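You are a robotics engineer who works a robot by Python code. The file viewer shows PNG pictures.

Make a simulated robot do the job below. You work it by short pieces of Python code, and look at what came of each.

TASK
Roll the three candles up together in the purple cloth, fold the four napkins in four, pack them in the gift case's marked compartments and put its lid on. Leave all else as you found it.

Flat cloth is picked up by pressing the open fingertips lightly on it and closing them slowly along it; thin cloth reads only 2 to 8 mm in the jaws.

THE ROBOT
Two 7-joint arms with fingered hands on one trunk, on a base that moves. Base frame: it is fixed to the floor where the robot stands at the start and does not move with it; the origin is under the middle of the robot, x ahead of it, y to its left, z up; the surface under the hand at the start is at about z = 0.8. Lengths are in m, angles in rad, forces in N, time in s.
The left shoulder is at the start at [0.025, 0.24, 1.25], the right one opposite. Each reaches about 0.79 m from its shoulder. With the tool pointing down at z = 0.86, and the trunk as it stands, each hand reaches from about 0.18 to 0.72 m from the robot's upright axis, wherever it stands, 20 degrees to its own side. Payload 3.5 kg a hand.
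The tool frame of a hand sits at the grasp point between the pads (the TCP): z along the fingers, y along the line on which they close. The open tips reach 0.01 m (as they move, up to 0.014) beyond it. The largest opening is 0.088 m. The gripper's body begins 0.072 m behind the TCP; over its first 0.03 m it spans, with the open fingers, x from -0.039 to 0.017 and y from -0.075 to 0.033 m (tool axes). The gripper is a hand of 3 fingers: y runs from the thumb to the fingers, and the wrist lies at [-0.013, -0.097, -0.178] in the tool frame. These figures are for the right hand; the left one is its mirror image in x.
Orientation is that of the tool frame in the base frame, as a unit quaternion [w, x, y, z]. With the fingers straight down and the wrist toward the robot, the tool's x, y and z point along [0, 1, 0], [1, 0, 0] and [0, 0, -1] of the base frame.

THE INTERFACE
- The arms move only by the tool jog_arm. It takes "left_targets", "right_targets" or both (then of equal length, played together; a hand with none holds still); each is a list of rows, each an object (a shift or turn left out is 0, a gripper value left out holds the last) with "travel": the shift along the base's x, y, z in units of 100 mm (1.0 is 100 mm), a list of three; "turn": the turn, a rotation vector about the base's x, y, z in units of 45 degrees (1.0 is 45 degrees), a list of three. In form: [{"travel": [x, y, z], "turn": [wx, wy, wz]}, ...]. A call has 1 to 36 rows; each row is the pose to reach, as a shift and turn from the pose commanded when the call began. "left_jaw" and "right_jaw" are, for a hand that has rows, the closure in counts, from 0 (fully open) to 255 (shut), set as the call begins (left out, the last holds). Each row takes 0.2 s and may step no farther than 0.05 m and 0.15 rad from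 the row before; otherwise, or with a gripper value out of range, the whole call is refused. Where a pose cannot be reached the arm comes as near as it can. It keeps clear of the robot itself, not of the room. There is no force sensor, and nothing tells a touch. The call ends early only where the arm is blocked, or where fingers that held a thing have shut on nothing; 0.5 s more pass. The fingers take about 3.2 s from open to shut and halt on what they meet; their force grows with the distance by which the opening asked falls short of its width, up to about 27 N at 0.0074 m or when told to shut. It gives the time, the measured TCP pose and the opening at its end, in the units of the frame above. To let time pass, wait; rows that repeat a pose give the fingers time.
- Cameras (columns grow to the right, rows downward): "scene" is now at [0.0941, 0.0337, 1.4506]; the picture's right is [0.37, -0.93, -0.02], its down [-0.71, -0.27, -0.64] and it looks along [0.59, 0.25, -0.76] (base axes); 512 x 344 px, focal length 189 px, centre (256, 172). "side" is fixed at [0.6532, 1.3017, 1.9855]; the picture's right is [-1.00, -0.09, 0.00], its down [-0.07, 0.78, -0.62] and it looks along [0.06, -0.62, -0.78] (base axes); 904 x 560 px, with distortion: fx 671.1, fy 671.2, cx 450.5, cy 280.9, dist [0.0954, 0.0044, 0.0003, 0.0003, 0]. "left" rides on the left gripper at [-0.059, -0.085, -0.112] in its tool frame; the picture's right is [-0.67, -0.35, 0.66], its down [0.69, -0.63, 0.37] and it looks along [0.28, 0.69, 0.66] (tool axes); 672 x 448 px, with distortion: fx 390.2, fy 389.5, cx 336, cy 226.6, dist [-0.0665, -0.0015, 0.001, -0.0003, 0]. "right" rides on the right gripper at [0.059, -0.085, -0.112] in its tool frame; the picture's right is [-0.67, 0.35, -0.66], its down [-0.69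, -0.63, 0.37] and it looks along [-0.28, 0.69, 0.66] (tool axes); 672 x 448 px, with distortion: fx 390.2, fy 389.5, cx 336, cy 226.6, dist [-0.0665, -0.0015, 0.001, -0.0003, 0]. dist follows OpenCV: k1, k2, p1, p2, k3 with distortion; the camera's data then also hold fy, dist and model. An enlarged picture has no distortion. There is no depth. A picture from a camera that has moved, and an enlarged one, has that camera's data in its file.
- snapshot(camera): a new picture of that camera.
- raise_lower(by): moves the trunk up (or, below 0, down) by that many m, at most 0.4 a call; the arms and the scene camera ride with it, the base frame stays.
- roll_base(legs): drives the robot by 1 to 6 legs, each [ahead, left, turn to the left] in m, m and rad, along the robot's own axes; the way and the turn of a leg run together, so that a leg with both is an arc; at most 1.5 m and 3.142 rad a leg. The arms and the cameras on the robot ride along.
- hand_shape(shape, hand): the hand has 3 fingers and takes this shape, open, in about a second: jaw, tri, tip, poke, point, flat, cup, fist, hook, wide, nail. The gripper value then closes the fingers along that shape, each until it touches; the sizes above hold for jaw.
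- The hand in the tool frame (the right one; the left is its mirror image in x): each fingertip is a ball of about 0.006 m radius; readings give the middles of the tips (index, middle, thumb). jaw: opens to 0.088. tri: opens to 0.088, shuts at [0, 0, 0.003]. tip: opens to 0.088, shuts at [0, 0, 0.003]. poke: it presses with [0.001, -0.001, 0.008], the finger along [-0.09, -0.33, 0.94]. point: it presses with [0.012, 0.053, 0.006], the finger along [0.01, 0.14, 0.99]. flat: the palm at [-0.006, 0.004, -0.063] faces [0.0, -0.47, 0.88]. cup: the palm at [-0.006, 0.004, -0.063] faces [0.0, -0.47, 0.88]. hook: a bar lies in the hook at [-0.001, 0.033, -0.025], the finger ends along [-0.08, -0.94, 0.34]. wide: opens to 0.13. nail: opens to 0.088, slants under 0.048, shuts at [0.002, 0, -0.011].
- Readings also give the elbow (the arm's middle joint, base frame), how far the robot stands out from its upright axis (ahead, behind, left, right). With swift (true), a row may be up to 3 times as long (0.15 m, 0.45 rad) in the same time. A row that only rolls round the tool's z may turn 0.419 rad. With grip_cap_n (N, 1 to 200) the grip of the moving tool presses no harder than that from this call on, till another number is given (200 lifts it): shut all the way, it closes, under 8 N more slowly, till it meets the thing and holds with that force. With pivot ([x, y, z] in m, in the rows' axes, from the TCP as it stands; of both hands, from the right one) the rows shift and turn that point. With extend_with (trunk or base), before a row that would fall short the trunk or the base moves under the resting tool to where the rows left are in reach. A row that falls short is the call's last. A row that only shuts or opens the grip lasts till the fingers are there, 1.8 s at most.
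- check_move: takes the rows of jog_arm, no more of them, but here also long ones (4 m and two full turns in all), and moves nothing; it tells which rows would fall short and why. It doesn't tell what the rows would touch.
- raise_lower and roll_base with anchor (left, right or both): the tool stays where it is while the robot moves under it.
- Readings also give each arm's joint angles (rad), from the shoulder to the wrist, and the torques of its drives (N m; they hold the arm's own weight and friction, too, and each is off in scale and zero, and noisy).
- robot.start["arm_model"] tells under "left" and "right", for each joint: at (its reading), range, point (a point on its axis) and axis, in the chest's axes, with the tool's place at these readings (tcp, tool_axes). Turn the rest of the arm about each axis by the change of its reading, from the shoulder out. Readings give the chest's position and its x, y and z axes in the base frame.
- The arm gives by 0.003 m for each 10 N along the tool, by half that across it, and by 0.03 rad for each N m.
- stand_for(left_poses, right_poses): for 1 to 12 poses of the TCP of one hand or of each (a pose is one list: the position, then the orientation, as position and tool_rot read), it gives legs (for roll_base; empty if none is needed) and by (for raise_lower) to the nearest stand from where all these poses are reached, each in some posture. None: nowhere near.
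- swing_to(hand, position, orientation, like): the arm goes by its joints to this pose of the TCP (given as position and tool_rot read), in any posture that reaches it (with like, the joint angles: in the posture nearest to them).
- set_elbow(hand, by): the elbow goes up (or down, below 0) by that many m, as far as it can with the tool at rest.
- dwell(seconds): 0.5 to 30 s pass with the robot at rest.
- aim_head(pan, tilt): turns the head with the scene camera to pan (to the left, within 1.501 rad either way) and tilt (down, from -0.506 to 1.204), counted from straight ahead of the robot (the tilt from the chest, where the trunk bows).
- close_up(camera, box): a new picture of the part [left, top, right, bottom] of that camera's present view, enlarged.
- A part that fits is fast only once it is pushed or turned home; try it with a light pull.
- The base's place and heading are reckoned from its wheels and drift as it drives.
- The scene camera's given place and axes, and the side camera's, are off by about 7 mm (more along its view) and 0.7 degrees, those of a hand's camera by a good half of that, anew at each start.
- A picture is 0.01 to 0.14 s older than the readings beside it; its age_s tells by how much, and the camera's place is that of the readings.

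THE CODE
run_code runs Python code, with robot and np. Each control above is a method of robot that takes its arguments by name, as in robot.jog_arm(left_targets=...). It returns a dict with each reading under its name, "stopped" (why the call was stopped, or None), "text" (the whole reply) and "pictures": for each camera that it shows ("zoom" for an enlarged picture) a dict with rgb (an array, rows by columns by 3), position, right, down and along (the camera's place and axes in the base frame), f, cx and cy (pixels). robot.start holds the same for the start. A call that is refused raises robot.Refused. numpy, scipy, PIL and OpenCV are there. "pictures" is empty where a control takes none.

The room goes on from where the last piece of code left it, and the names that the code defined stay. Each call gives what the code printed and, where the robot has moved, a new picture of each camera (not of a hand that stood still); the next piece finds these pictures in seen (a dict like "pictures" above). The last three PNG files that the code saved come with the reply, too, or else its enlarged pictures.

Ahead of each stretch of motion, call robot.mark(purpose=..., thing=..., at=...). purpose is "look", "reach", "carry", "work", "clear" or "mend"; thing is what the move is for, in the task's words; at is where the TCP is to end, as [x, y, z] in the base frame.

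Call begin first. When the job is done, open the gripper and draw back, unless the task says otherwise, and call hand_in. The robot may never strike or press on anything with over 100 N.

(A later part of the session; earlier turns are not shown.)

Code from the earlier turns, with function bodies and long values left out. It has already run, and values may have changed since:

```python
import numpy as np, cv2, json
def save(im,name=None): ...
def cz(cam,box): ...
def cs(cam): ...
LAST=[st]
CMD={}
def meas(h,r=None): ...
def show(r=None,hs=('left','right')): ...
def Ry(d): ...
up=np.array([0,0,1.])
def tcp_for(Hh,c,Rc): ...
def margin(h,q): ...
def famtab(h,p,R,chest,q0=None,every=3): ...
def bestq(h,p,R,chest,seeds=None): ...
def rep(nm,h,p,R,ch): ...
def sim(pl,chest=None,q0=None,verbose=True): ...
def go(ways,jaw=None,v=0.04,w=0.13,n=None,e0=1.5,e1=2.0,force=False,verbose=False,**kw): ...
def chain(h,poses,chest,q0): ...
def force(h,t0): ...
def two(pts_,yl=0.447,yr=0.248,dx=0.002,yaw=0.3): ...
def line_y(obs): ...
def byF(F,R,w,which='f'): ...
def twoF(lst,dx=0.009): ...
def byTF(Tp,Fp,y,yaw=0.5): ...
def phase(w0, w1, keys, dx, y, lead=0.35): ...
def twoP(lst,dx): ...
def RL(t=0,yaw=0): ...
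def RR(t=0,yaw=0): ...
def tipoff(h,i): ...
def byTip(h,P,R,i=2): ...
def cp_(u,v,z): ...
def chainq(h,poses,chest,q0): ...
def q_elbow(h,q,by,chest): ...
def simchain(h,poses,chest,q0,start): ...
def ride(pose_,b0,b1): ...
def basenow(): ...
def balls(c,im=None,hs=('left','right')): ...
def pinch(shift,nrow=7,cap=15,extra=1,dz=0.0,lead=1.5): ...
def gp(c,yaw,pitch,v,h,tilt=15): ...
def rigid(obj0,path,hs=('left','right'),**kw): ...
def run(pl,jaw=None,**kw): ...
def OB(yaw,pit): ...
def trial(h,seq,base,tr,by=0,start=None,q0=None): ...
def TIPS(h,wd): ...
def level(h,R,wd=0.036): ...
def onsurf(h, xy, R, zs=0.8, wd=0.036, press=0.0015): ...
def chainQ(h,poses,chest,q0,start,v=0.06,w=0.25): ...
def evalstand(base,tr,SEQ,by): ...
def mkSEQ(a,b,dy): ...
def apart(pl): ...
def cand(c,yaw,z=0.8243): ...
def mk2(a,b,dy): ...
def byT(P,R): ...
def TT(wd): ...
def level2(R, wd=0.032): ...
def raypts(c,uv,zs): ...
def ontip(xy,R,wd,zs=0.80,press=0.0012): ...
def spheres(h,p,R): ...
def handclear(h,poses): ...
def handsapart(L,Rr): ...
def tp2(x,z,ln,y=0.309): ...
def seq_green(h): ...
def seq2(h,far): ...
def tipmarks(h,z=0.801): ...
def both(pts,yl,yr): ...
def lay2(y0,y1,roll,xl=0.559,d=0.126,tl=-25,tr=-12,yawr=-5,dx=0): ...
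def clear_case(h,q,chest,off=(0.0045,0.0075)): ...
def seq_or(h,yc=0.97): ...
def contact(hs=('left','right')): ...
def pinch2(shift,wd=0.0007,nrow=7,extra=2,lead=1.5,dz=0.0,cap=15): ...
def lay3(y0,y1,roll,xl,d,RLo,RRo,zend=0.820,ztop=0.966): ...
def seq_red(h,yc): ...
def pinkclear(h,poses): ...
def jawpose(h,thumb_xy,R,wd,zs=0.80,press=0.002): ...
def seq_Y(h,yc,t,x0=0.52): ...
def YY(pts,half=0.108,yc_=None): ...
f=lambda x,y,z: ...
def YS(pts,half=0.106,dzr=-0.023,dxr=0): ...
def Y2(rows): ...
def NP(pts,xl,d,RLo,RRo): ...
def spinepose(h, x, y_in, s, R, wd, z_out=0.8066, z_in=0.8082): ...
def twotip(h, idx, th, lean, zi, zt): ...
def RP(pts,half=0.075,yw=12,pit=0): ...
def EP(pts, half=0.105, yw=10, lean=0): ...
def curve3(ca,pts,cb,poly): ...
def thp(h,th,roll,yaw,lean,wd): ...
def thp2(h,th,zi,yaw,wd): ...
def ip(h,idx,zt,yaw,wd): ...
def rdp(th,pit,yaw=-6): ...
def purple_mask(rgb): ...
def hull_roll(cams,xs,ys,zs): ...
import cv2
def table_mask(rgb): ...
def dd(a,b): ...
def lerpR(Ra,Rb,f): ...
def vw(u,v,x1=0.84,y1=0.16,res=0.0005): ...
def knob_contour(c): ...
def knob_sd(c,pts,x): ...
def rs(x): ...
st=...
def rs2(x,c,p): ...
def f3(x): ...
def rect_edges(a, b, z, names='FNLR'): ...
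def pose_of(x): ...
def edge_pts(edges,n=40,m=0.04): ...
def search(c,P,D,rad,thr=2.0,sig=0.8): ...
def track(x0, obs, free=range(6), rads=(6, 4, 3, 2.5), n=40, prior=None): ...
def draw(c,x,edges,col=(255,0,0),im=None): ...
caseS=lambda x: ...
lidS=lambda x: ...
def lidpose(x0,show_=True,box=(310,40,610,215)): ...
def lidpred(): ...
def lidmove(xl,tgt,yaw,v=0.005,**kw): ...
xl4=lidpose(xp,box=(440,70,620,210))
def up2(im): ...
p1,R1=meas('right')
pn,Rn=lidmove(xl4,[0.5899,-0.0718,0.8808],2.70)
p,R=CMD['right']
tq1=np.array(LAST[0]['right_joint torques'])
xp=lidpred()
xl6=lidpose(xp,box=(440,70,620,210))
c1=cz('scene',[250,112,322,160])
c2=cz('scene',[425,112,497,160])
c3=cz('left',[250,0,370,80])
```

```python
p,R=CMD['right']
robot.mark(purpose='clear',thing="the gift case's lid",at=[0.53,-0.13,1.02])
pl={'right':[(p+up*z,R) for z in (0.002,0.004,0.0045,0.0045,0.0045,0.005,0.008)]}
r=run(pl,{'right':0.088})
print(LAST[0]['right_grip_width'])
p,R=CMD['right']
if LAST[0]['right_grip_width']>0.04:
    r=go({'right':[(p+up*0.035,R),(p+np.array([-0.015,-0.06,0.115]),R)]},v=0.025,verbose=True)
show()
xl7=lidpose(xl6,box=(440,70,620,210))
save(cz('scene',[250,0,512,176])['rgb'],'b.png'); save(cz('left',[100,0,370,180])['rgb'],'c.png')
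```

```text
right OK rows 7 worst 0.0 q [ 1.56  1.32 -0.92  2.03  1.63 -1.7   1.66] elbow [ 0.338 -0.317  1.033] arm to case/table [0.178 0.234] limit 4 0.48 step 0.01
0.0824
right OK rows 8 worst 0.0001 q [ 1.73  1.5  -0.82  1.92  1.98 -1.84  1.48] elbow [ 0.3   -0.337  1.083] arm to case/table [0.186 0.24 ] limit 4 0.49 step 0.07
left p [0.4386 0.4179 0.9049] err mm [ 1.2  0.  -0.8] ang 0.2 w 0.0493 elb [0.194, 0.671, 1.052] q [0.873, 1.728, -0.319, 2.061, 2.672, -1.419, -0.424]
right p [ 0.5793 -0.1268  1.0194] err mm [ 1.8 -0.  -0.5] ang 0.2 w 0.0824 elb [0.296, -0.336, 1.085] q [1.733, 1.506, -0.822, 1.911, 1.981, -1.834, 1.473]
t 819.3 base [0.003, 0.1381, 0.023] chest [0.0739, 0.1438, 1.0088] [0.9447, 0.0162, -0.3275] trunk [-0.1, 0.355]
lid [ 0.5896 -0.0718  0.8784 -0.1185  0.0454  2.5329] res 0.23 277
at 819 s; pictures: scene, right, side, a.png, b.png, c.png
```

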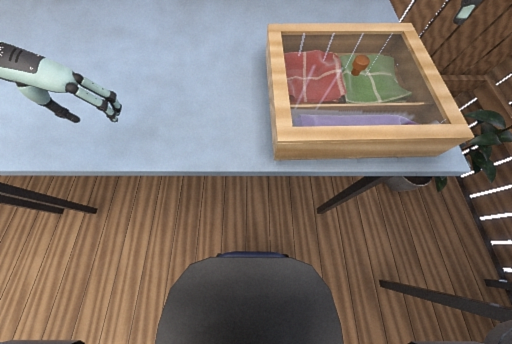

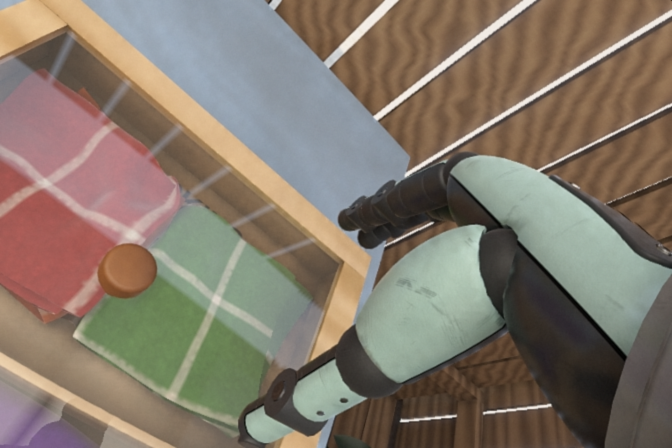

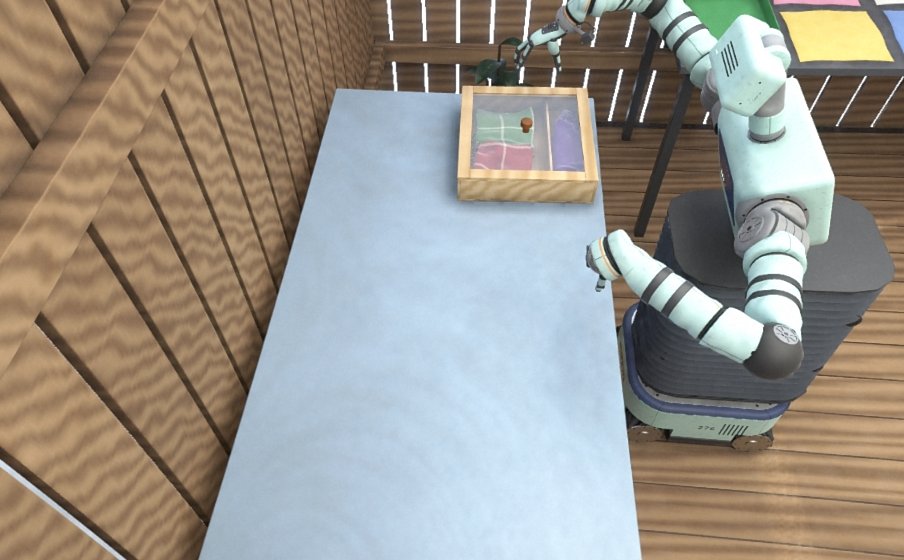

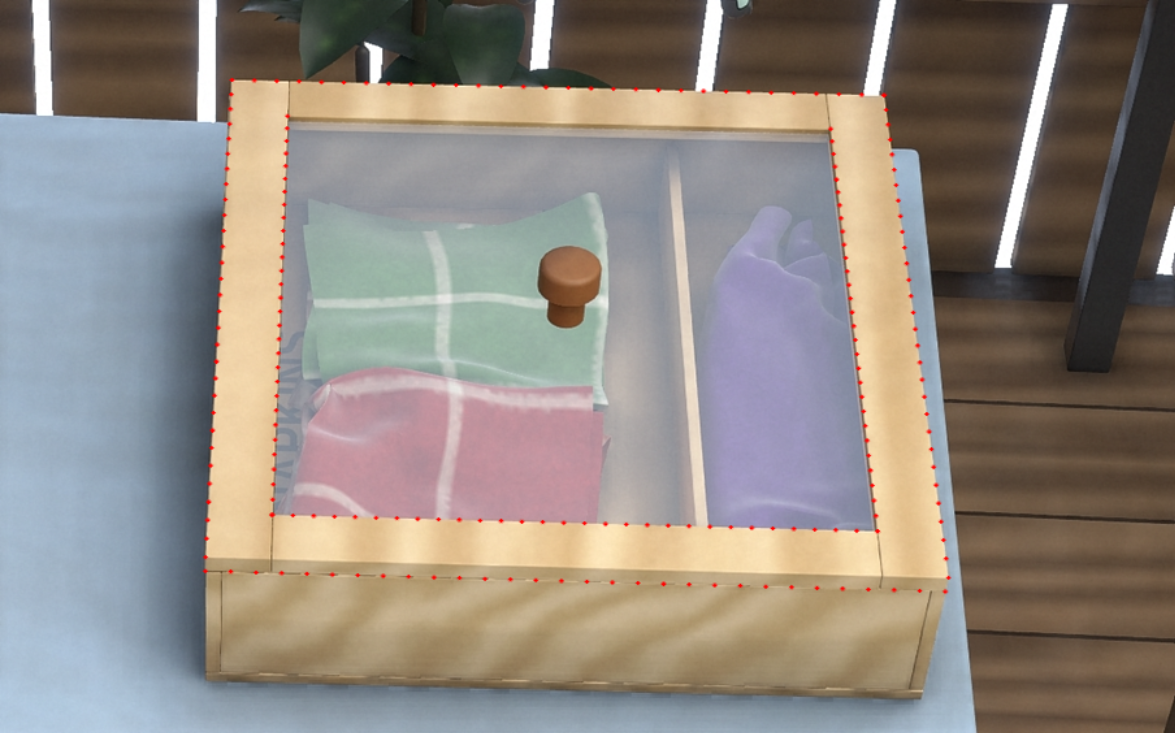

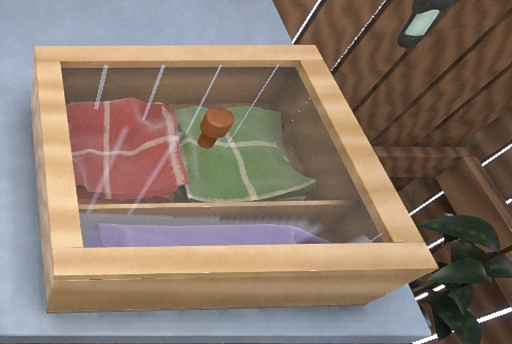

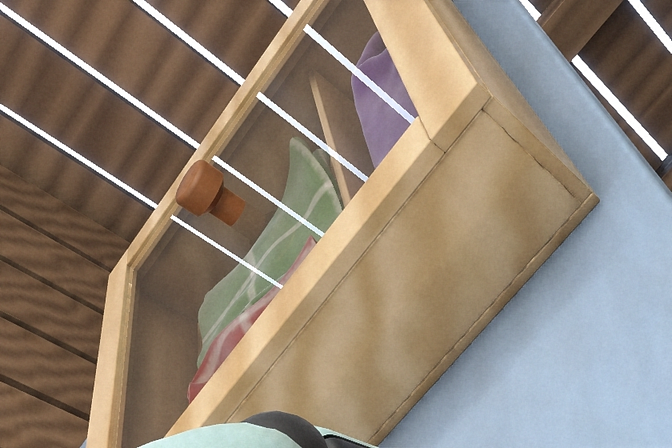

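```python
pL,RL_=CMD['left']; pR,RR_=CMD['right']
robot.mark(purpose='clear',thing='the gift case',at=(pR+np.array([-0.05,-0.03,0.05])).tolist())
r=go({'left':[(pL+np.array([-0.01,-0.03,0.06]),RL_)],'right':[(pR+np.array([-0.05,-0.03,0.05]),RR_)]},{'left':0.088},v=0.02,n=7,verbose=True)
show()
st=robot.start['pictures']['side']['rgb']; now=cs('side')['rgb']
save(np.vstack([st,now]),'a.png')
save(cz('side',[440,70,620,210])['rgb'],'b.png')
```

```text
left BAD rows 7 worst 0.0001 q [ 1.13  1.68 -0.35  2.08  2.74 -1.56 -0.17] elbow [0.217 0.663 1.057] arm to case/table [0.417 0.276] limit 5 0.12 step 0.05
right OK rows 7 worst 0.0002 q [ 1.82  1.66 -0.78  1.96  2.2  -1.93  1.46] elbow [ 0.255 -0.354  1.106] arm to case/table [0.257 0.291] limit 4 0.56 step 0.04
arms apart 0.503
NOT MOVED: every row is in reach
left fingertips at the last pose, as now bent (base frame): [[0.428, 0.358, 0.962], [0.441, 0.36, 0.962], [0.424, 0.421, 0.963]]
right fingertips at the last pose, as now bent (base frame): [[0.577, -0.154, 1.067], [0.578, -0.168, 1.067], [0.479, -0.155, 1.066]]
Traceback (most recent call last):
  File "code423", line 3, in <module>
    r=go({'left':[(pL+np.array([-0.01,-0.03,0.06]),RL_)],'right':[(pR+np.array([-0.05,-0.03,0.05]),RR_)]},{'left':0.088},v=0.02,n=7,verbose=True)
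  File "code33", line 25, in go
    if ('short' in t or not sim.ok) and not force: print('NOT MOVED:',t); raise RuntimeError('unreachable')
                                                                          ^^^^^^^^^^^^^^^^^^^^^^^^^^^^^^^^^
RuntimeError: unreachable
at 819 s; pictures: scene, side
```

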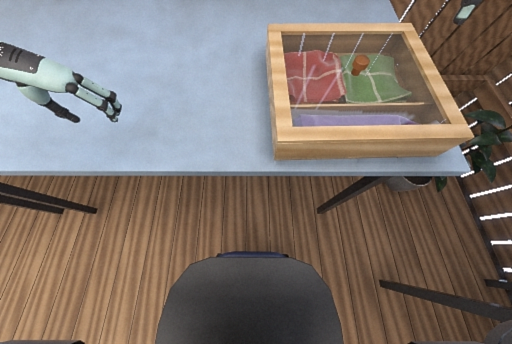

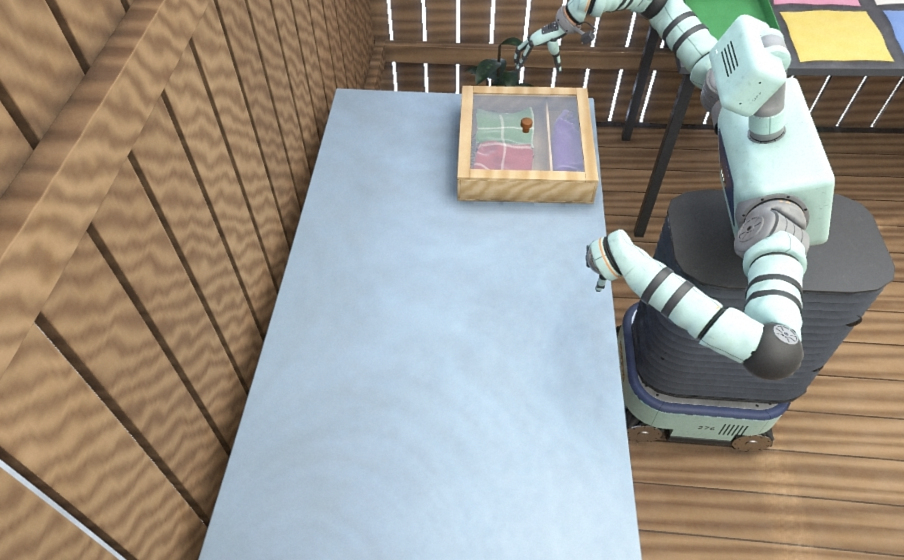

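```python
r=go({'left':[(pL+np.array([0,-0.005,0.004]),RL_)],'right':[(pR+np.array([-0.05,-0.03,0.05]),RR_)]},{'left':0.088},v=0.02,n=7,verbose=True)
show()
st=robot.start['pictures']['side']['rgb']; now=cs('side')['rgb']
save(np.vstack([st,now]),'a.png')
save(cz('side',[440,70,620,210])['rgb'],'b.png')
```

```text
left OK rows 7 worst 0.0001 q [ 0.89  1.72 -0.32  2.07  2.67 -1.42 -0.41] elbow [0.199 0.669 1.051] arm to case/table [0.419 0.274] limit 5 0.19 step 0.01
right OK rows 7 worst 0.0002 q [ 1.82  1.66 -0.78  1.96  2.2  -1.93  1.46] elbow [ 0.255 -0.354  1.106] arm to case/table [0.257 0.291] limit 4 0.56 step 0.04
arms apart 0.511
left p [0.4382 0.4141 0.9085] err mm [ 0.8  1.2 -1.2] ang 0.1 w 0.0878 elb [0.197, 0.671, 1.051] q [0.895, 1.719, -0.323, 2.066, 2.669, -1.429, -0.398]
right p [ 0.5285 -0.1568  1.0691] err mm [ 1.  -0.  -0.8] ang 0.2 w 0.0824 elb [0.251, -0.353, 1.107] q [1.819, 1.669, -0.775, 1.957, 2.199, -1.934, 1.459]
t 821.8 base [0.003, 0.1381, 0.023] chest [0.0738, 0.1437, 1.0088] [0.9447, 0.0162, -0.3274] trunk [-0.1, 0.355]
at 822 s; pictures: scene, right, left, side, a.png, b.png
```

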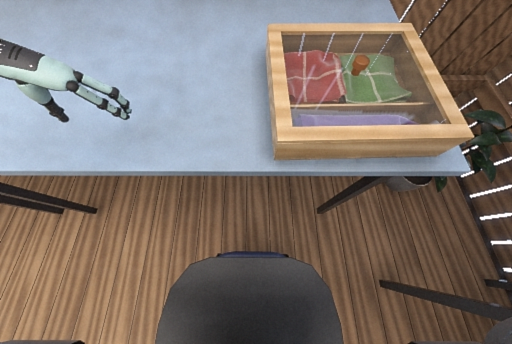

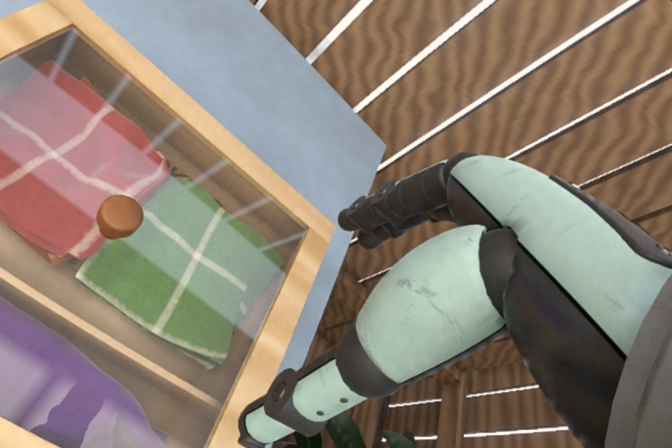

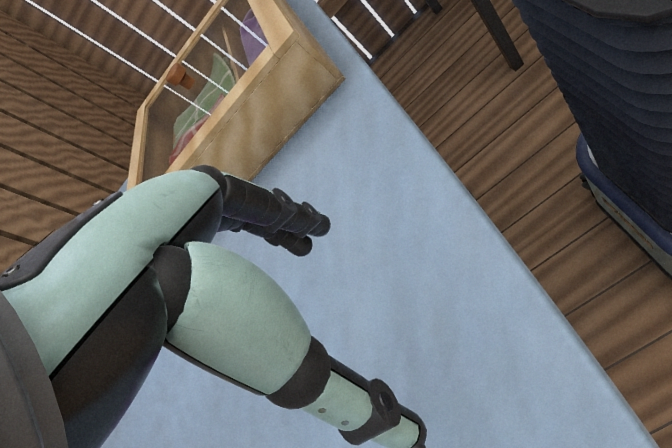

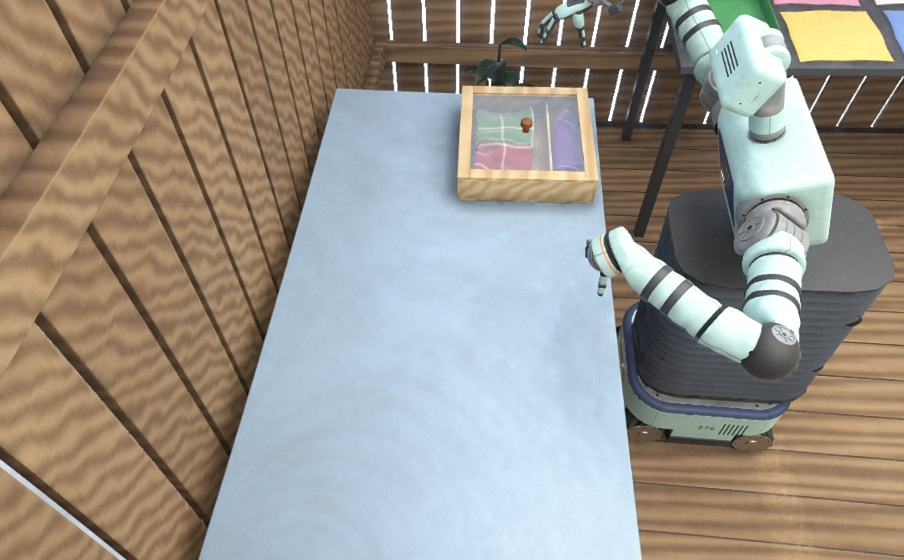

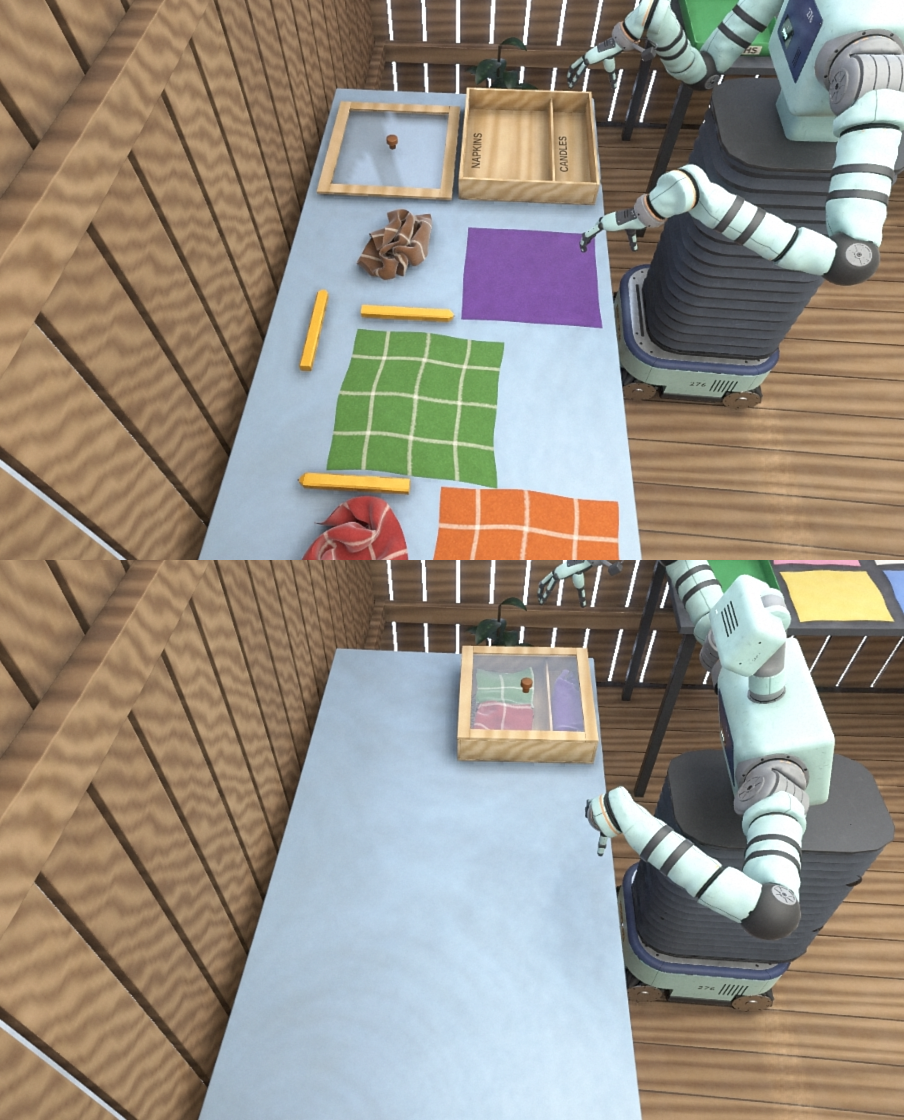

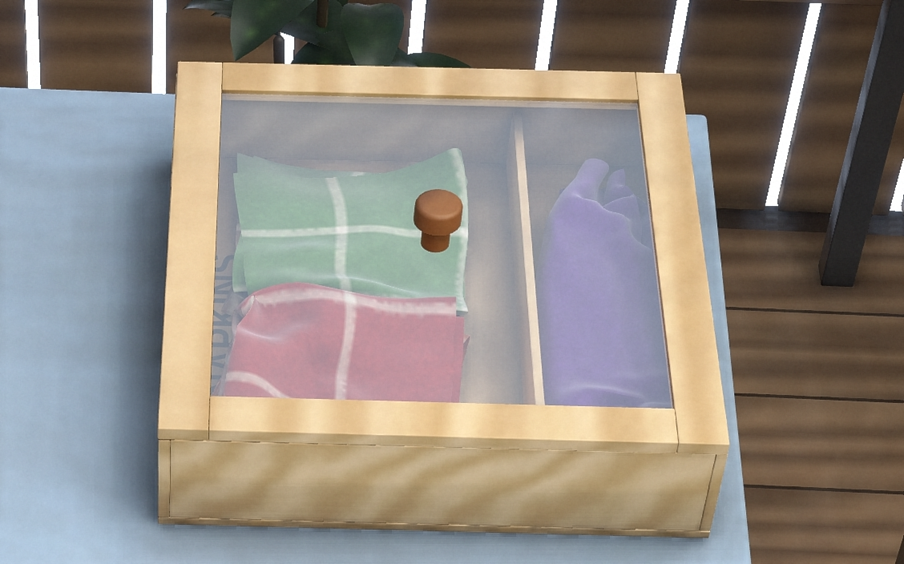

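Request:
hand_in()

```text
Handed in.
```

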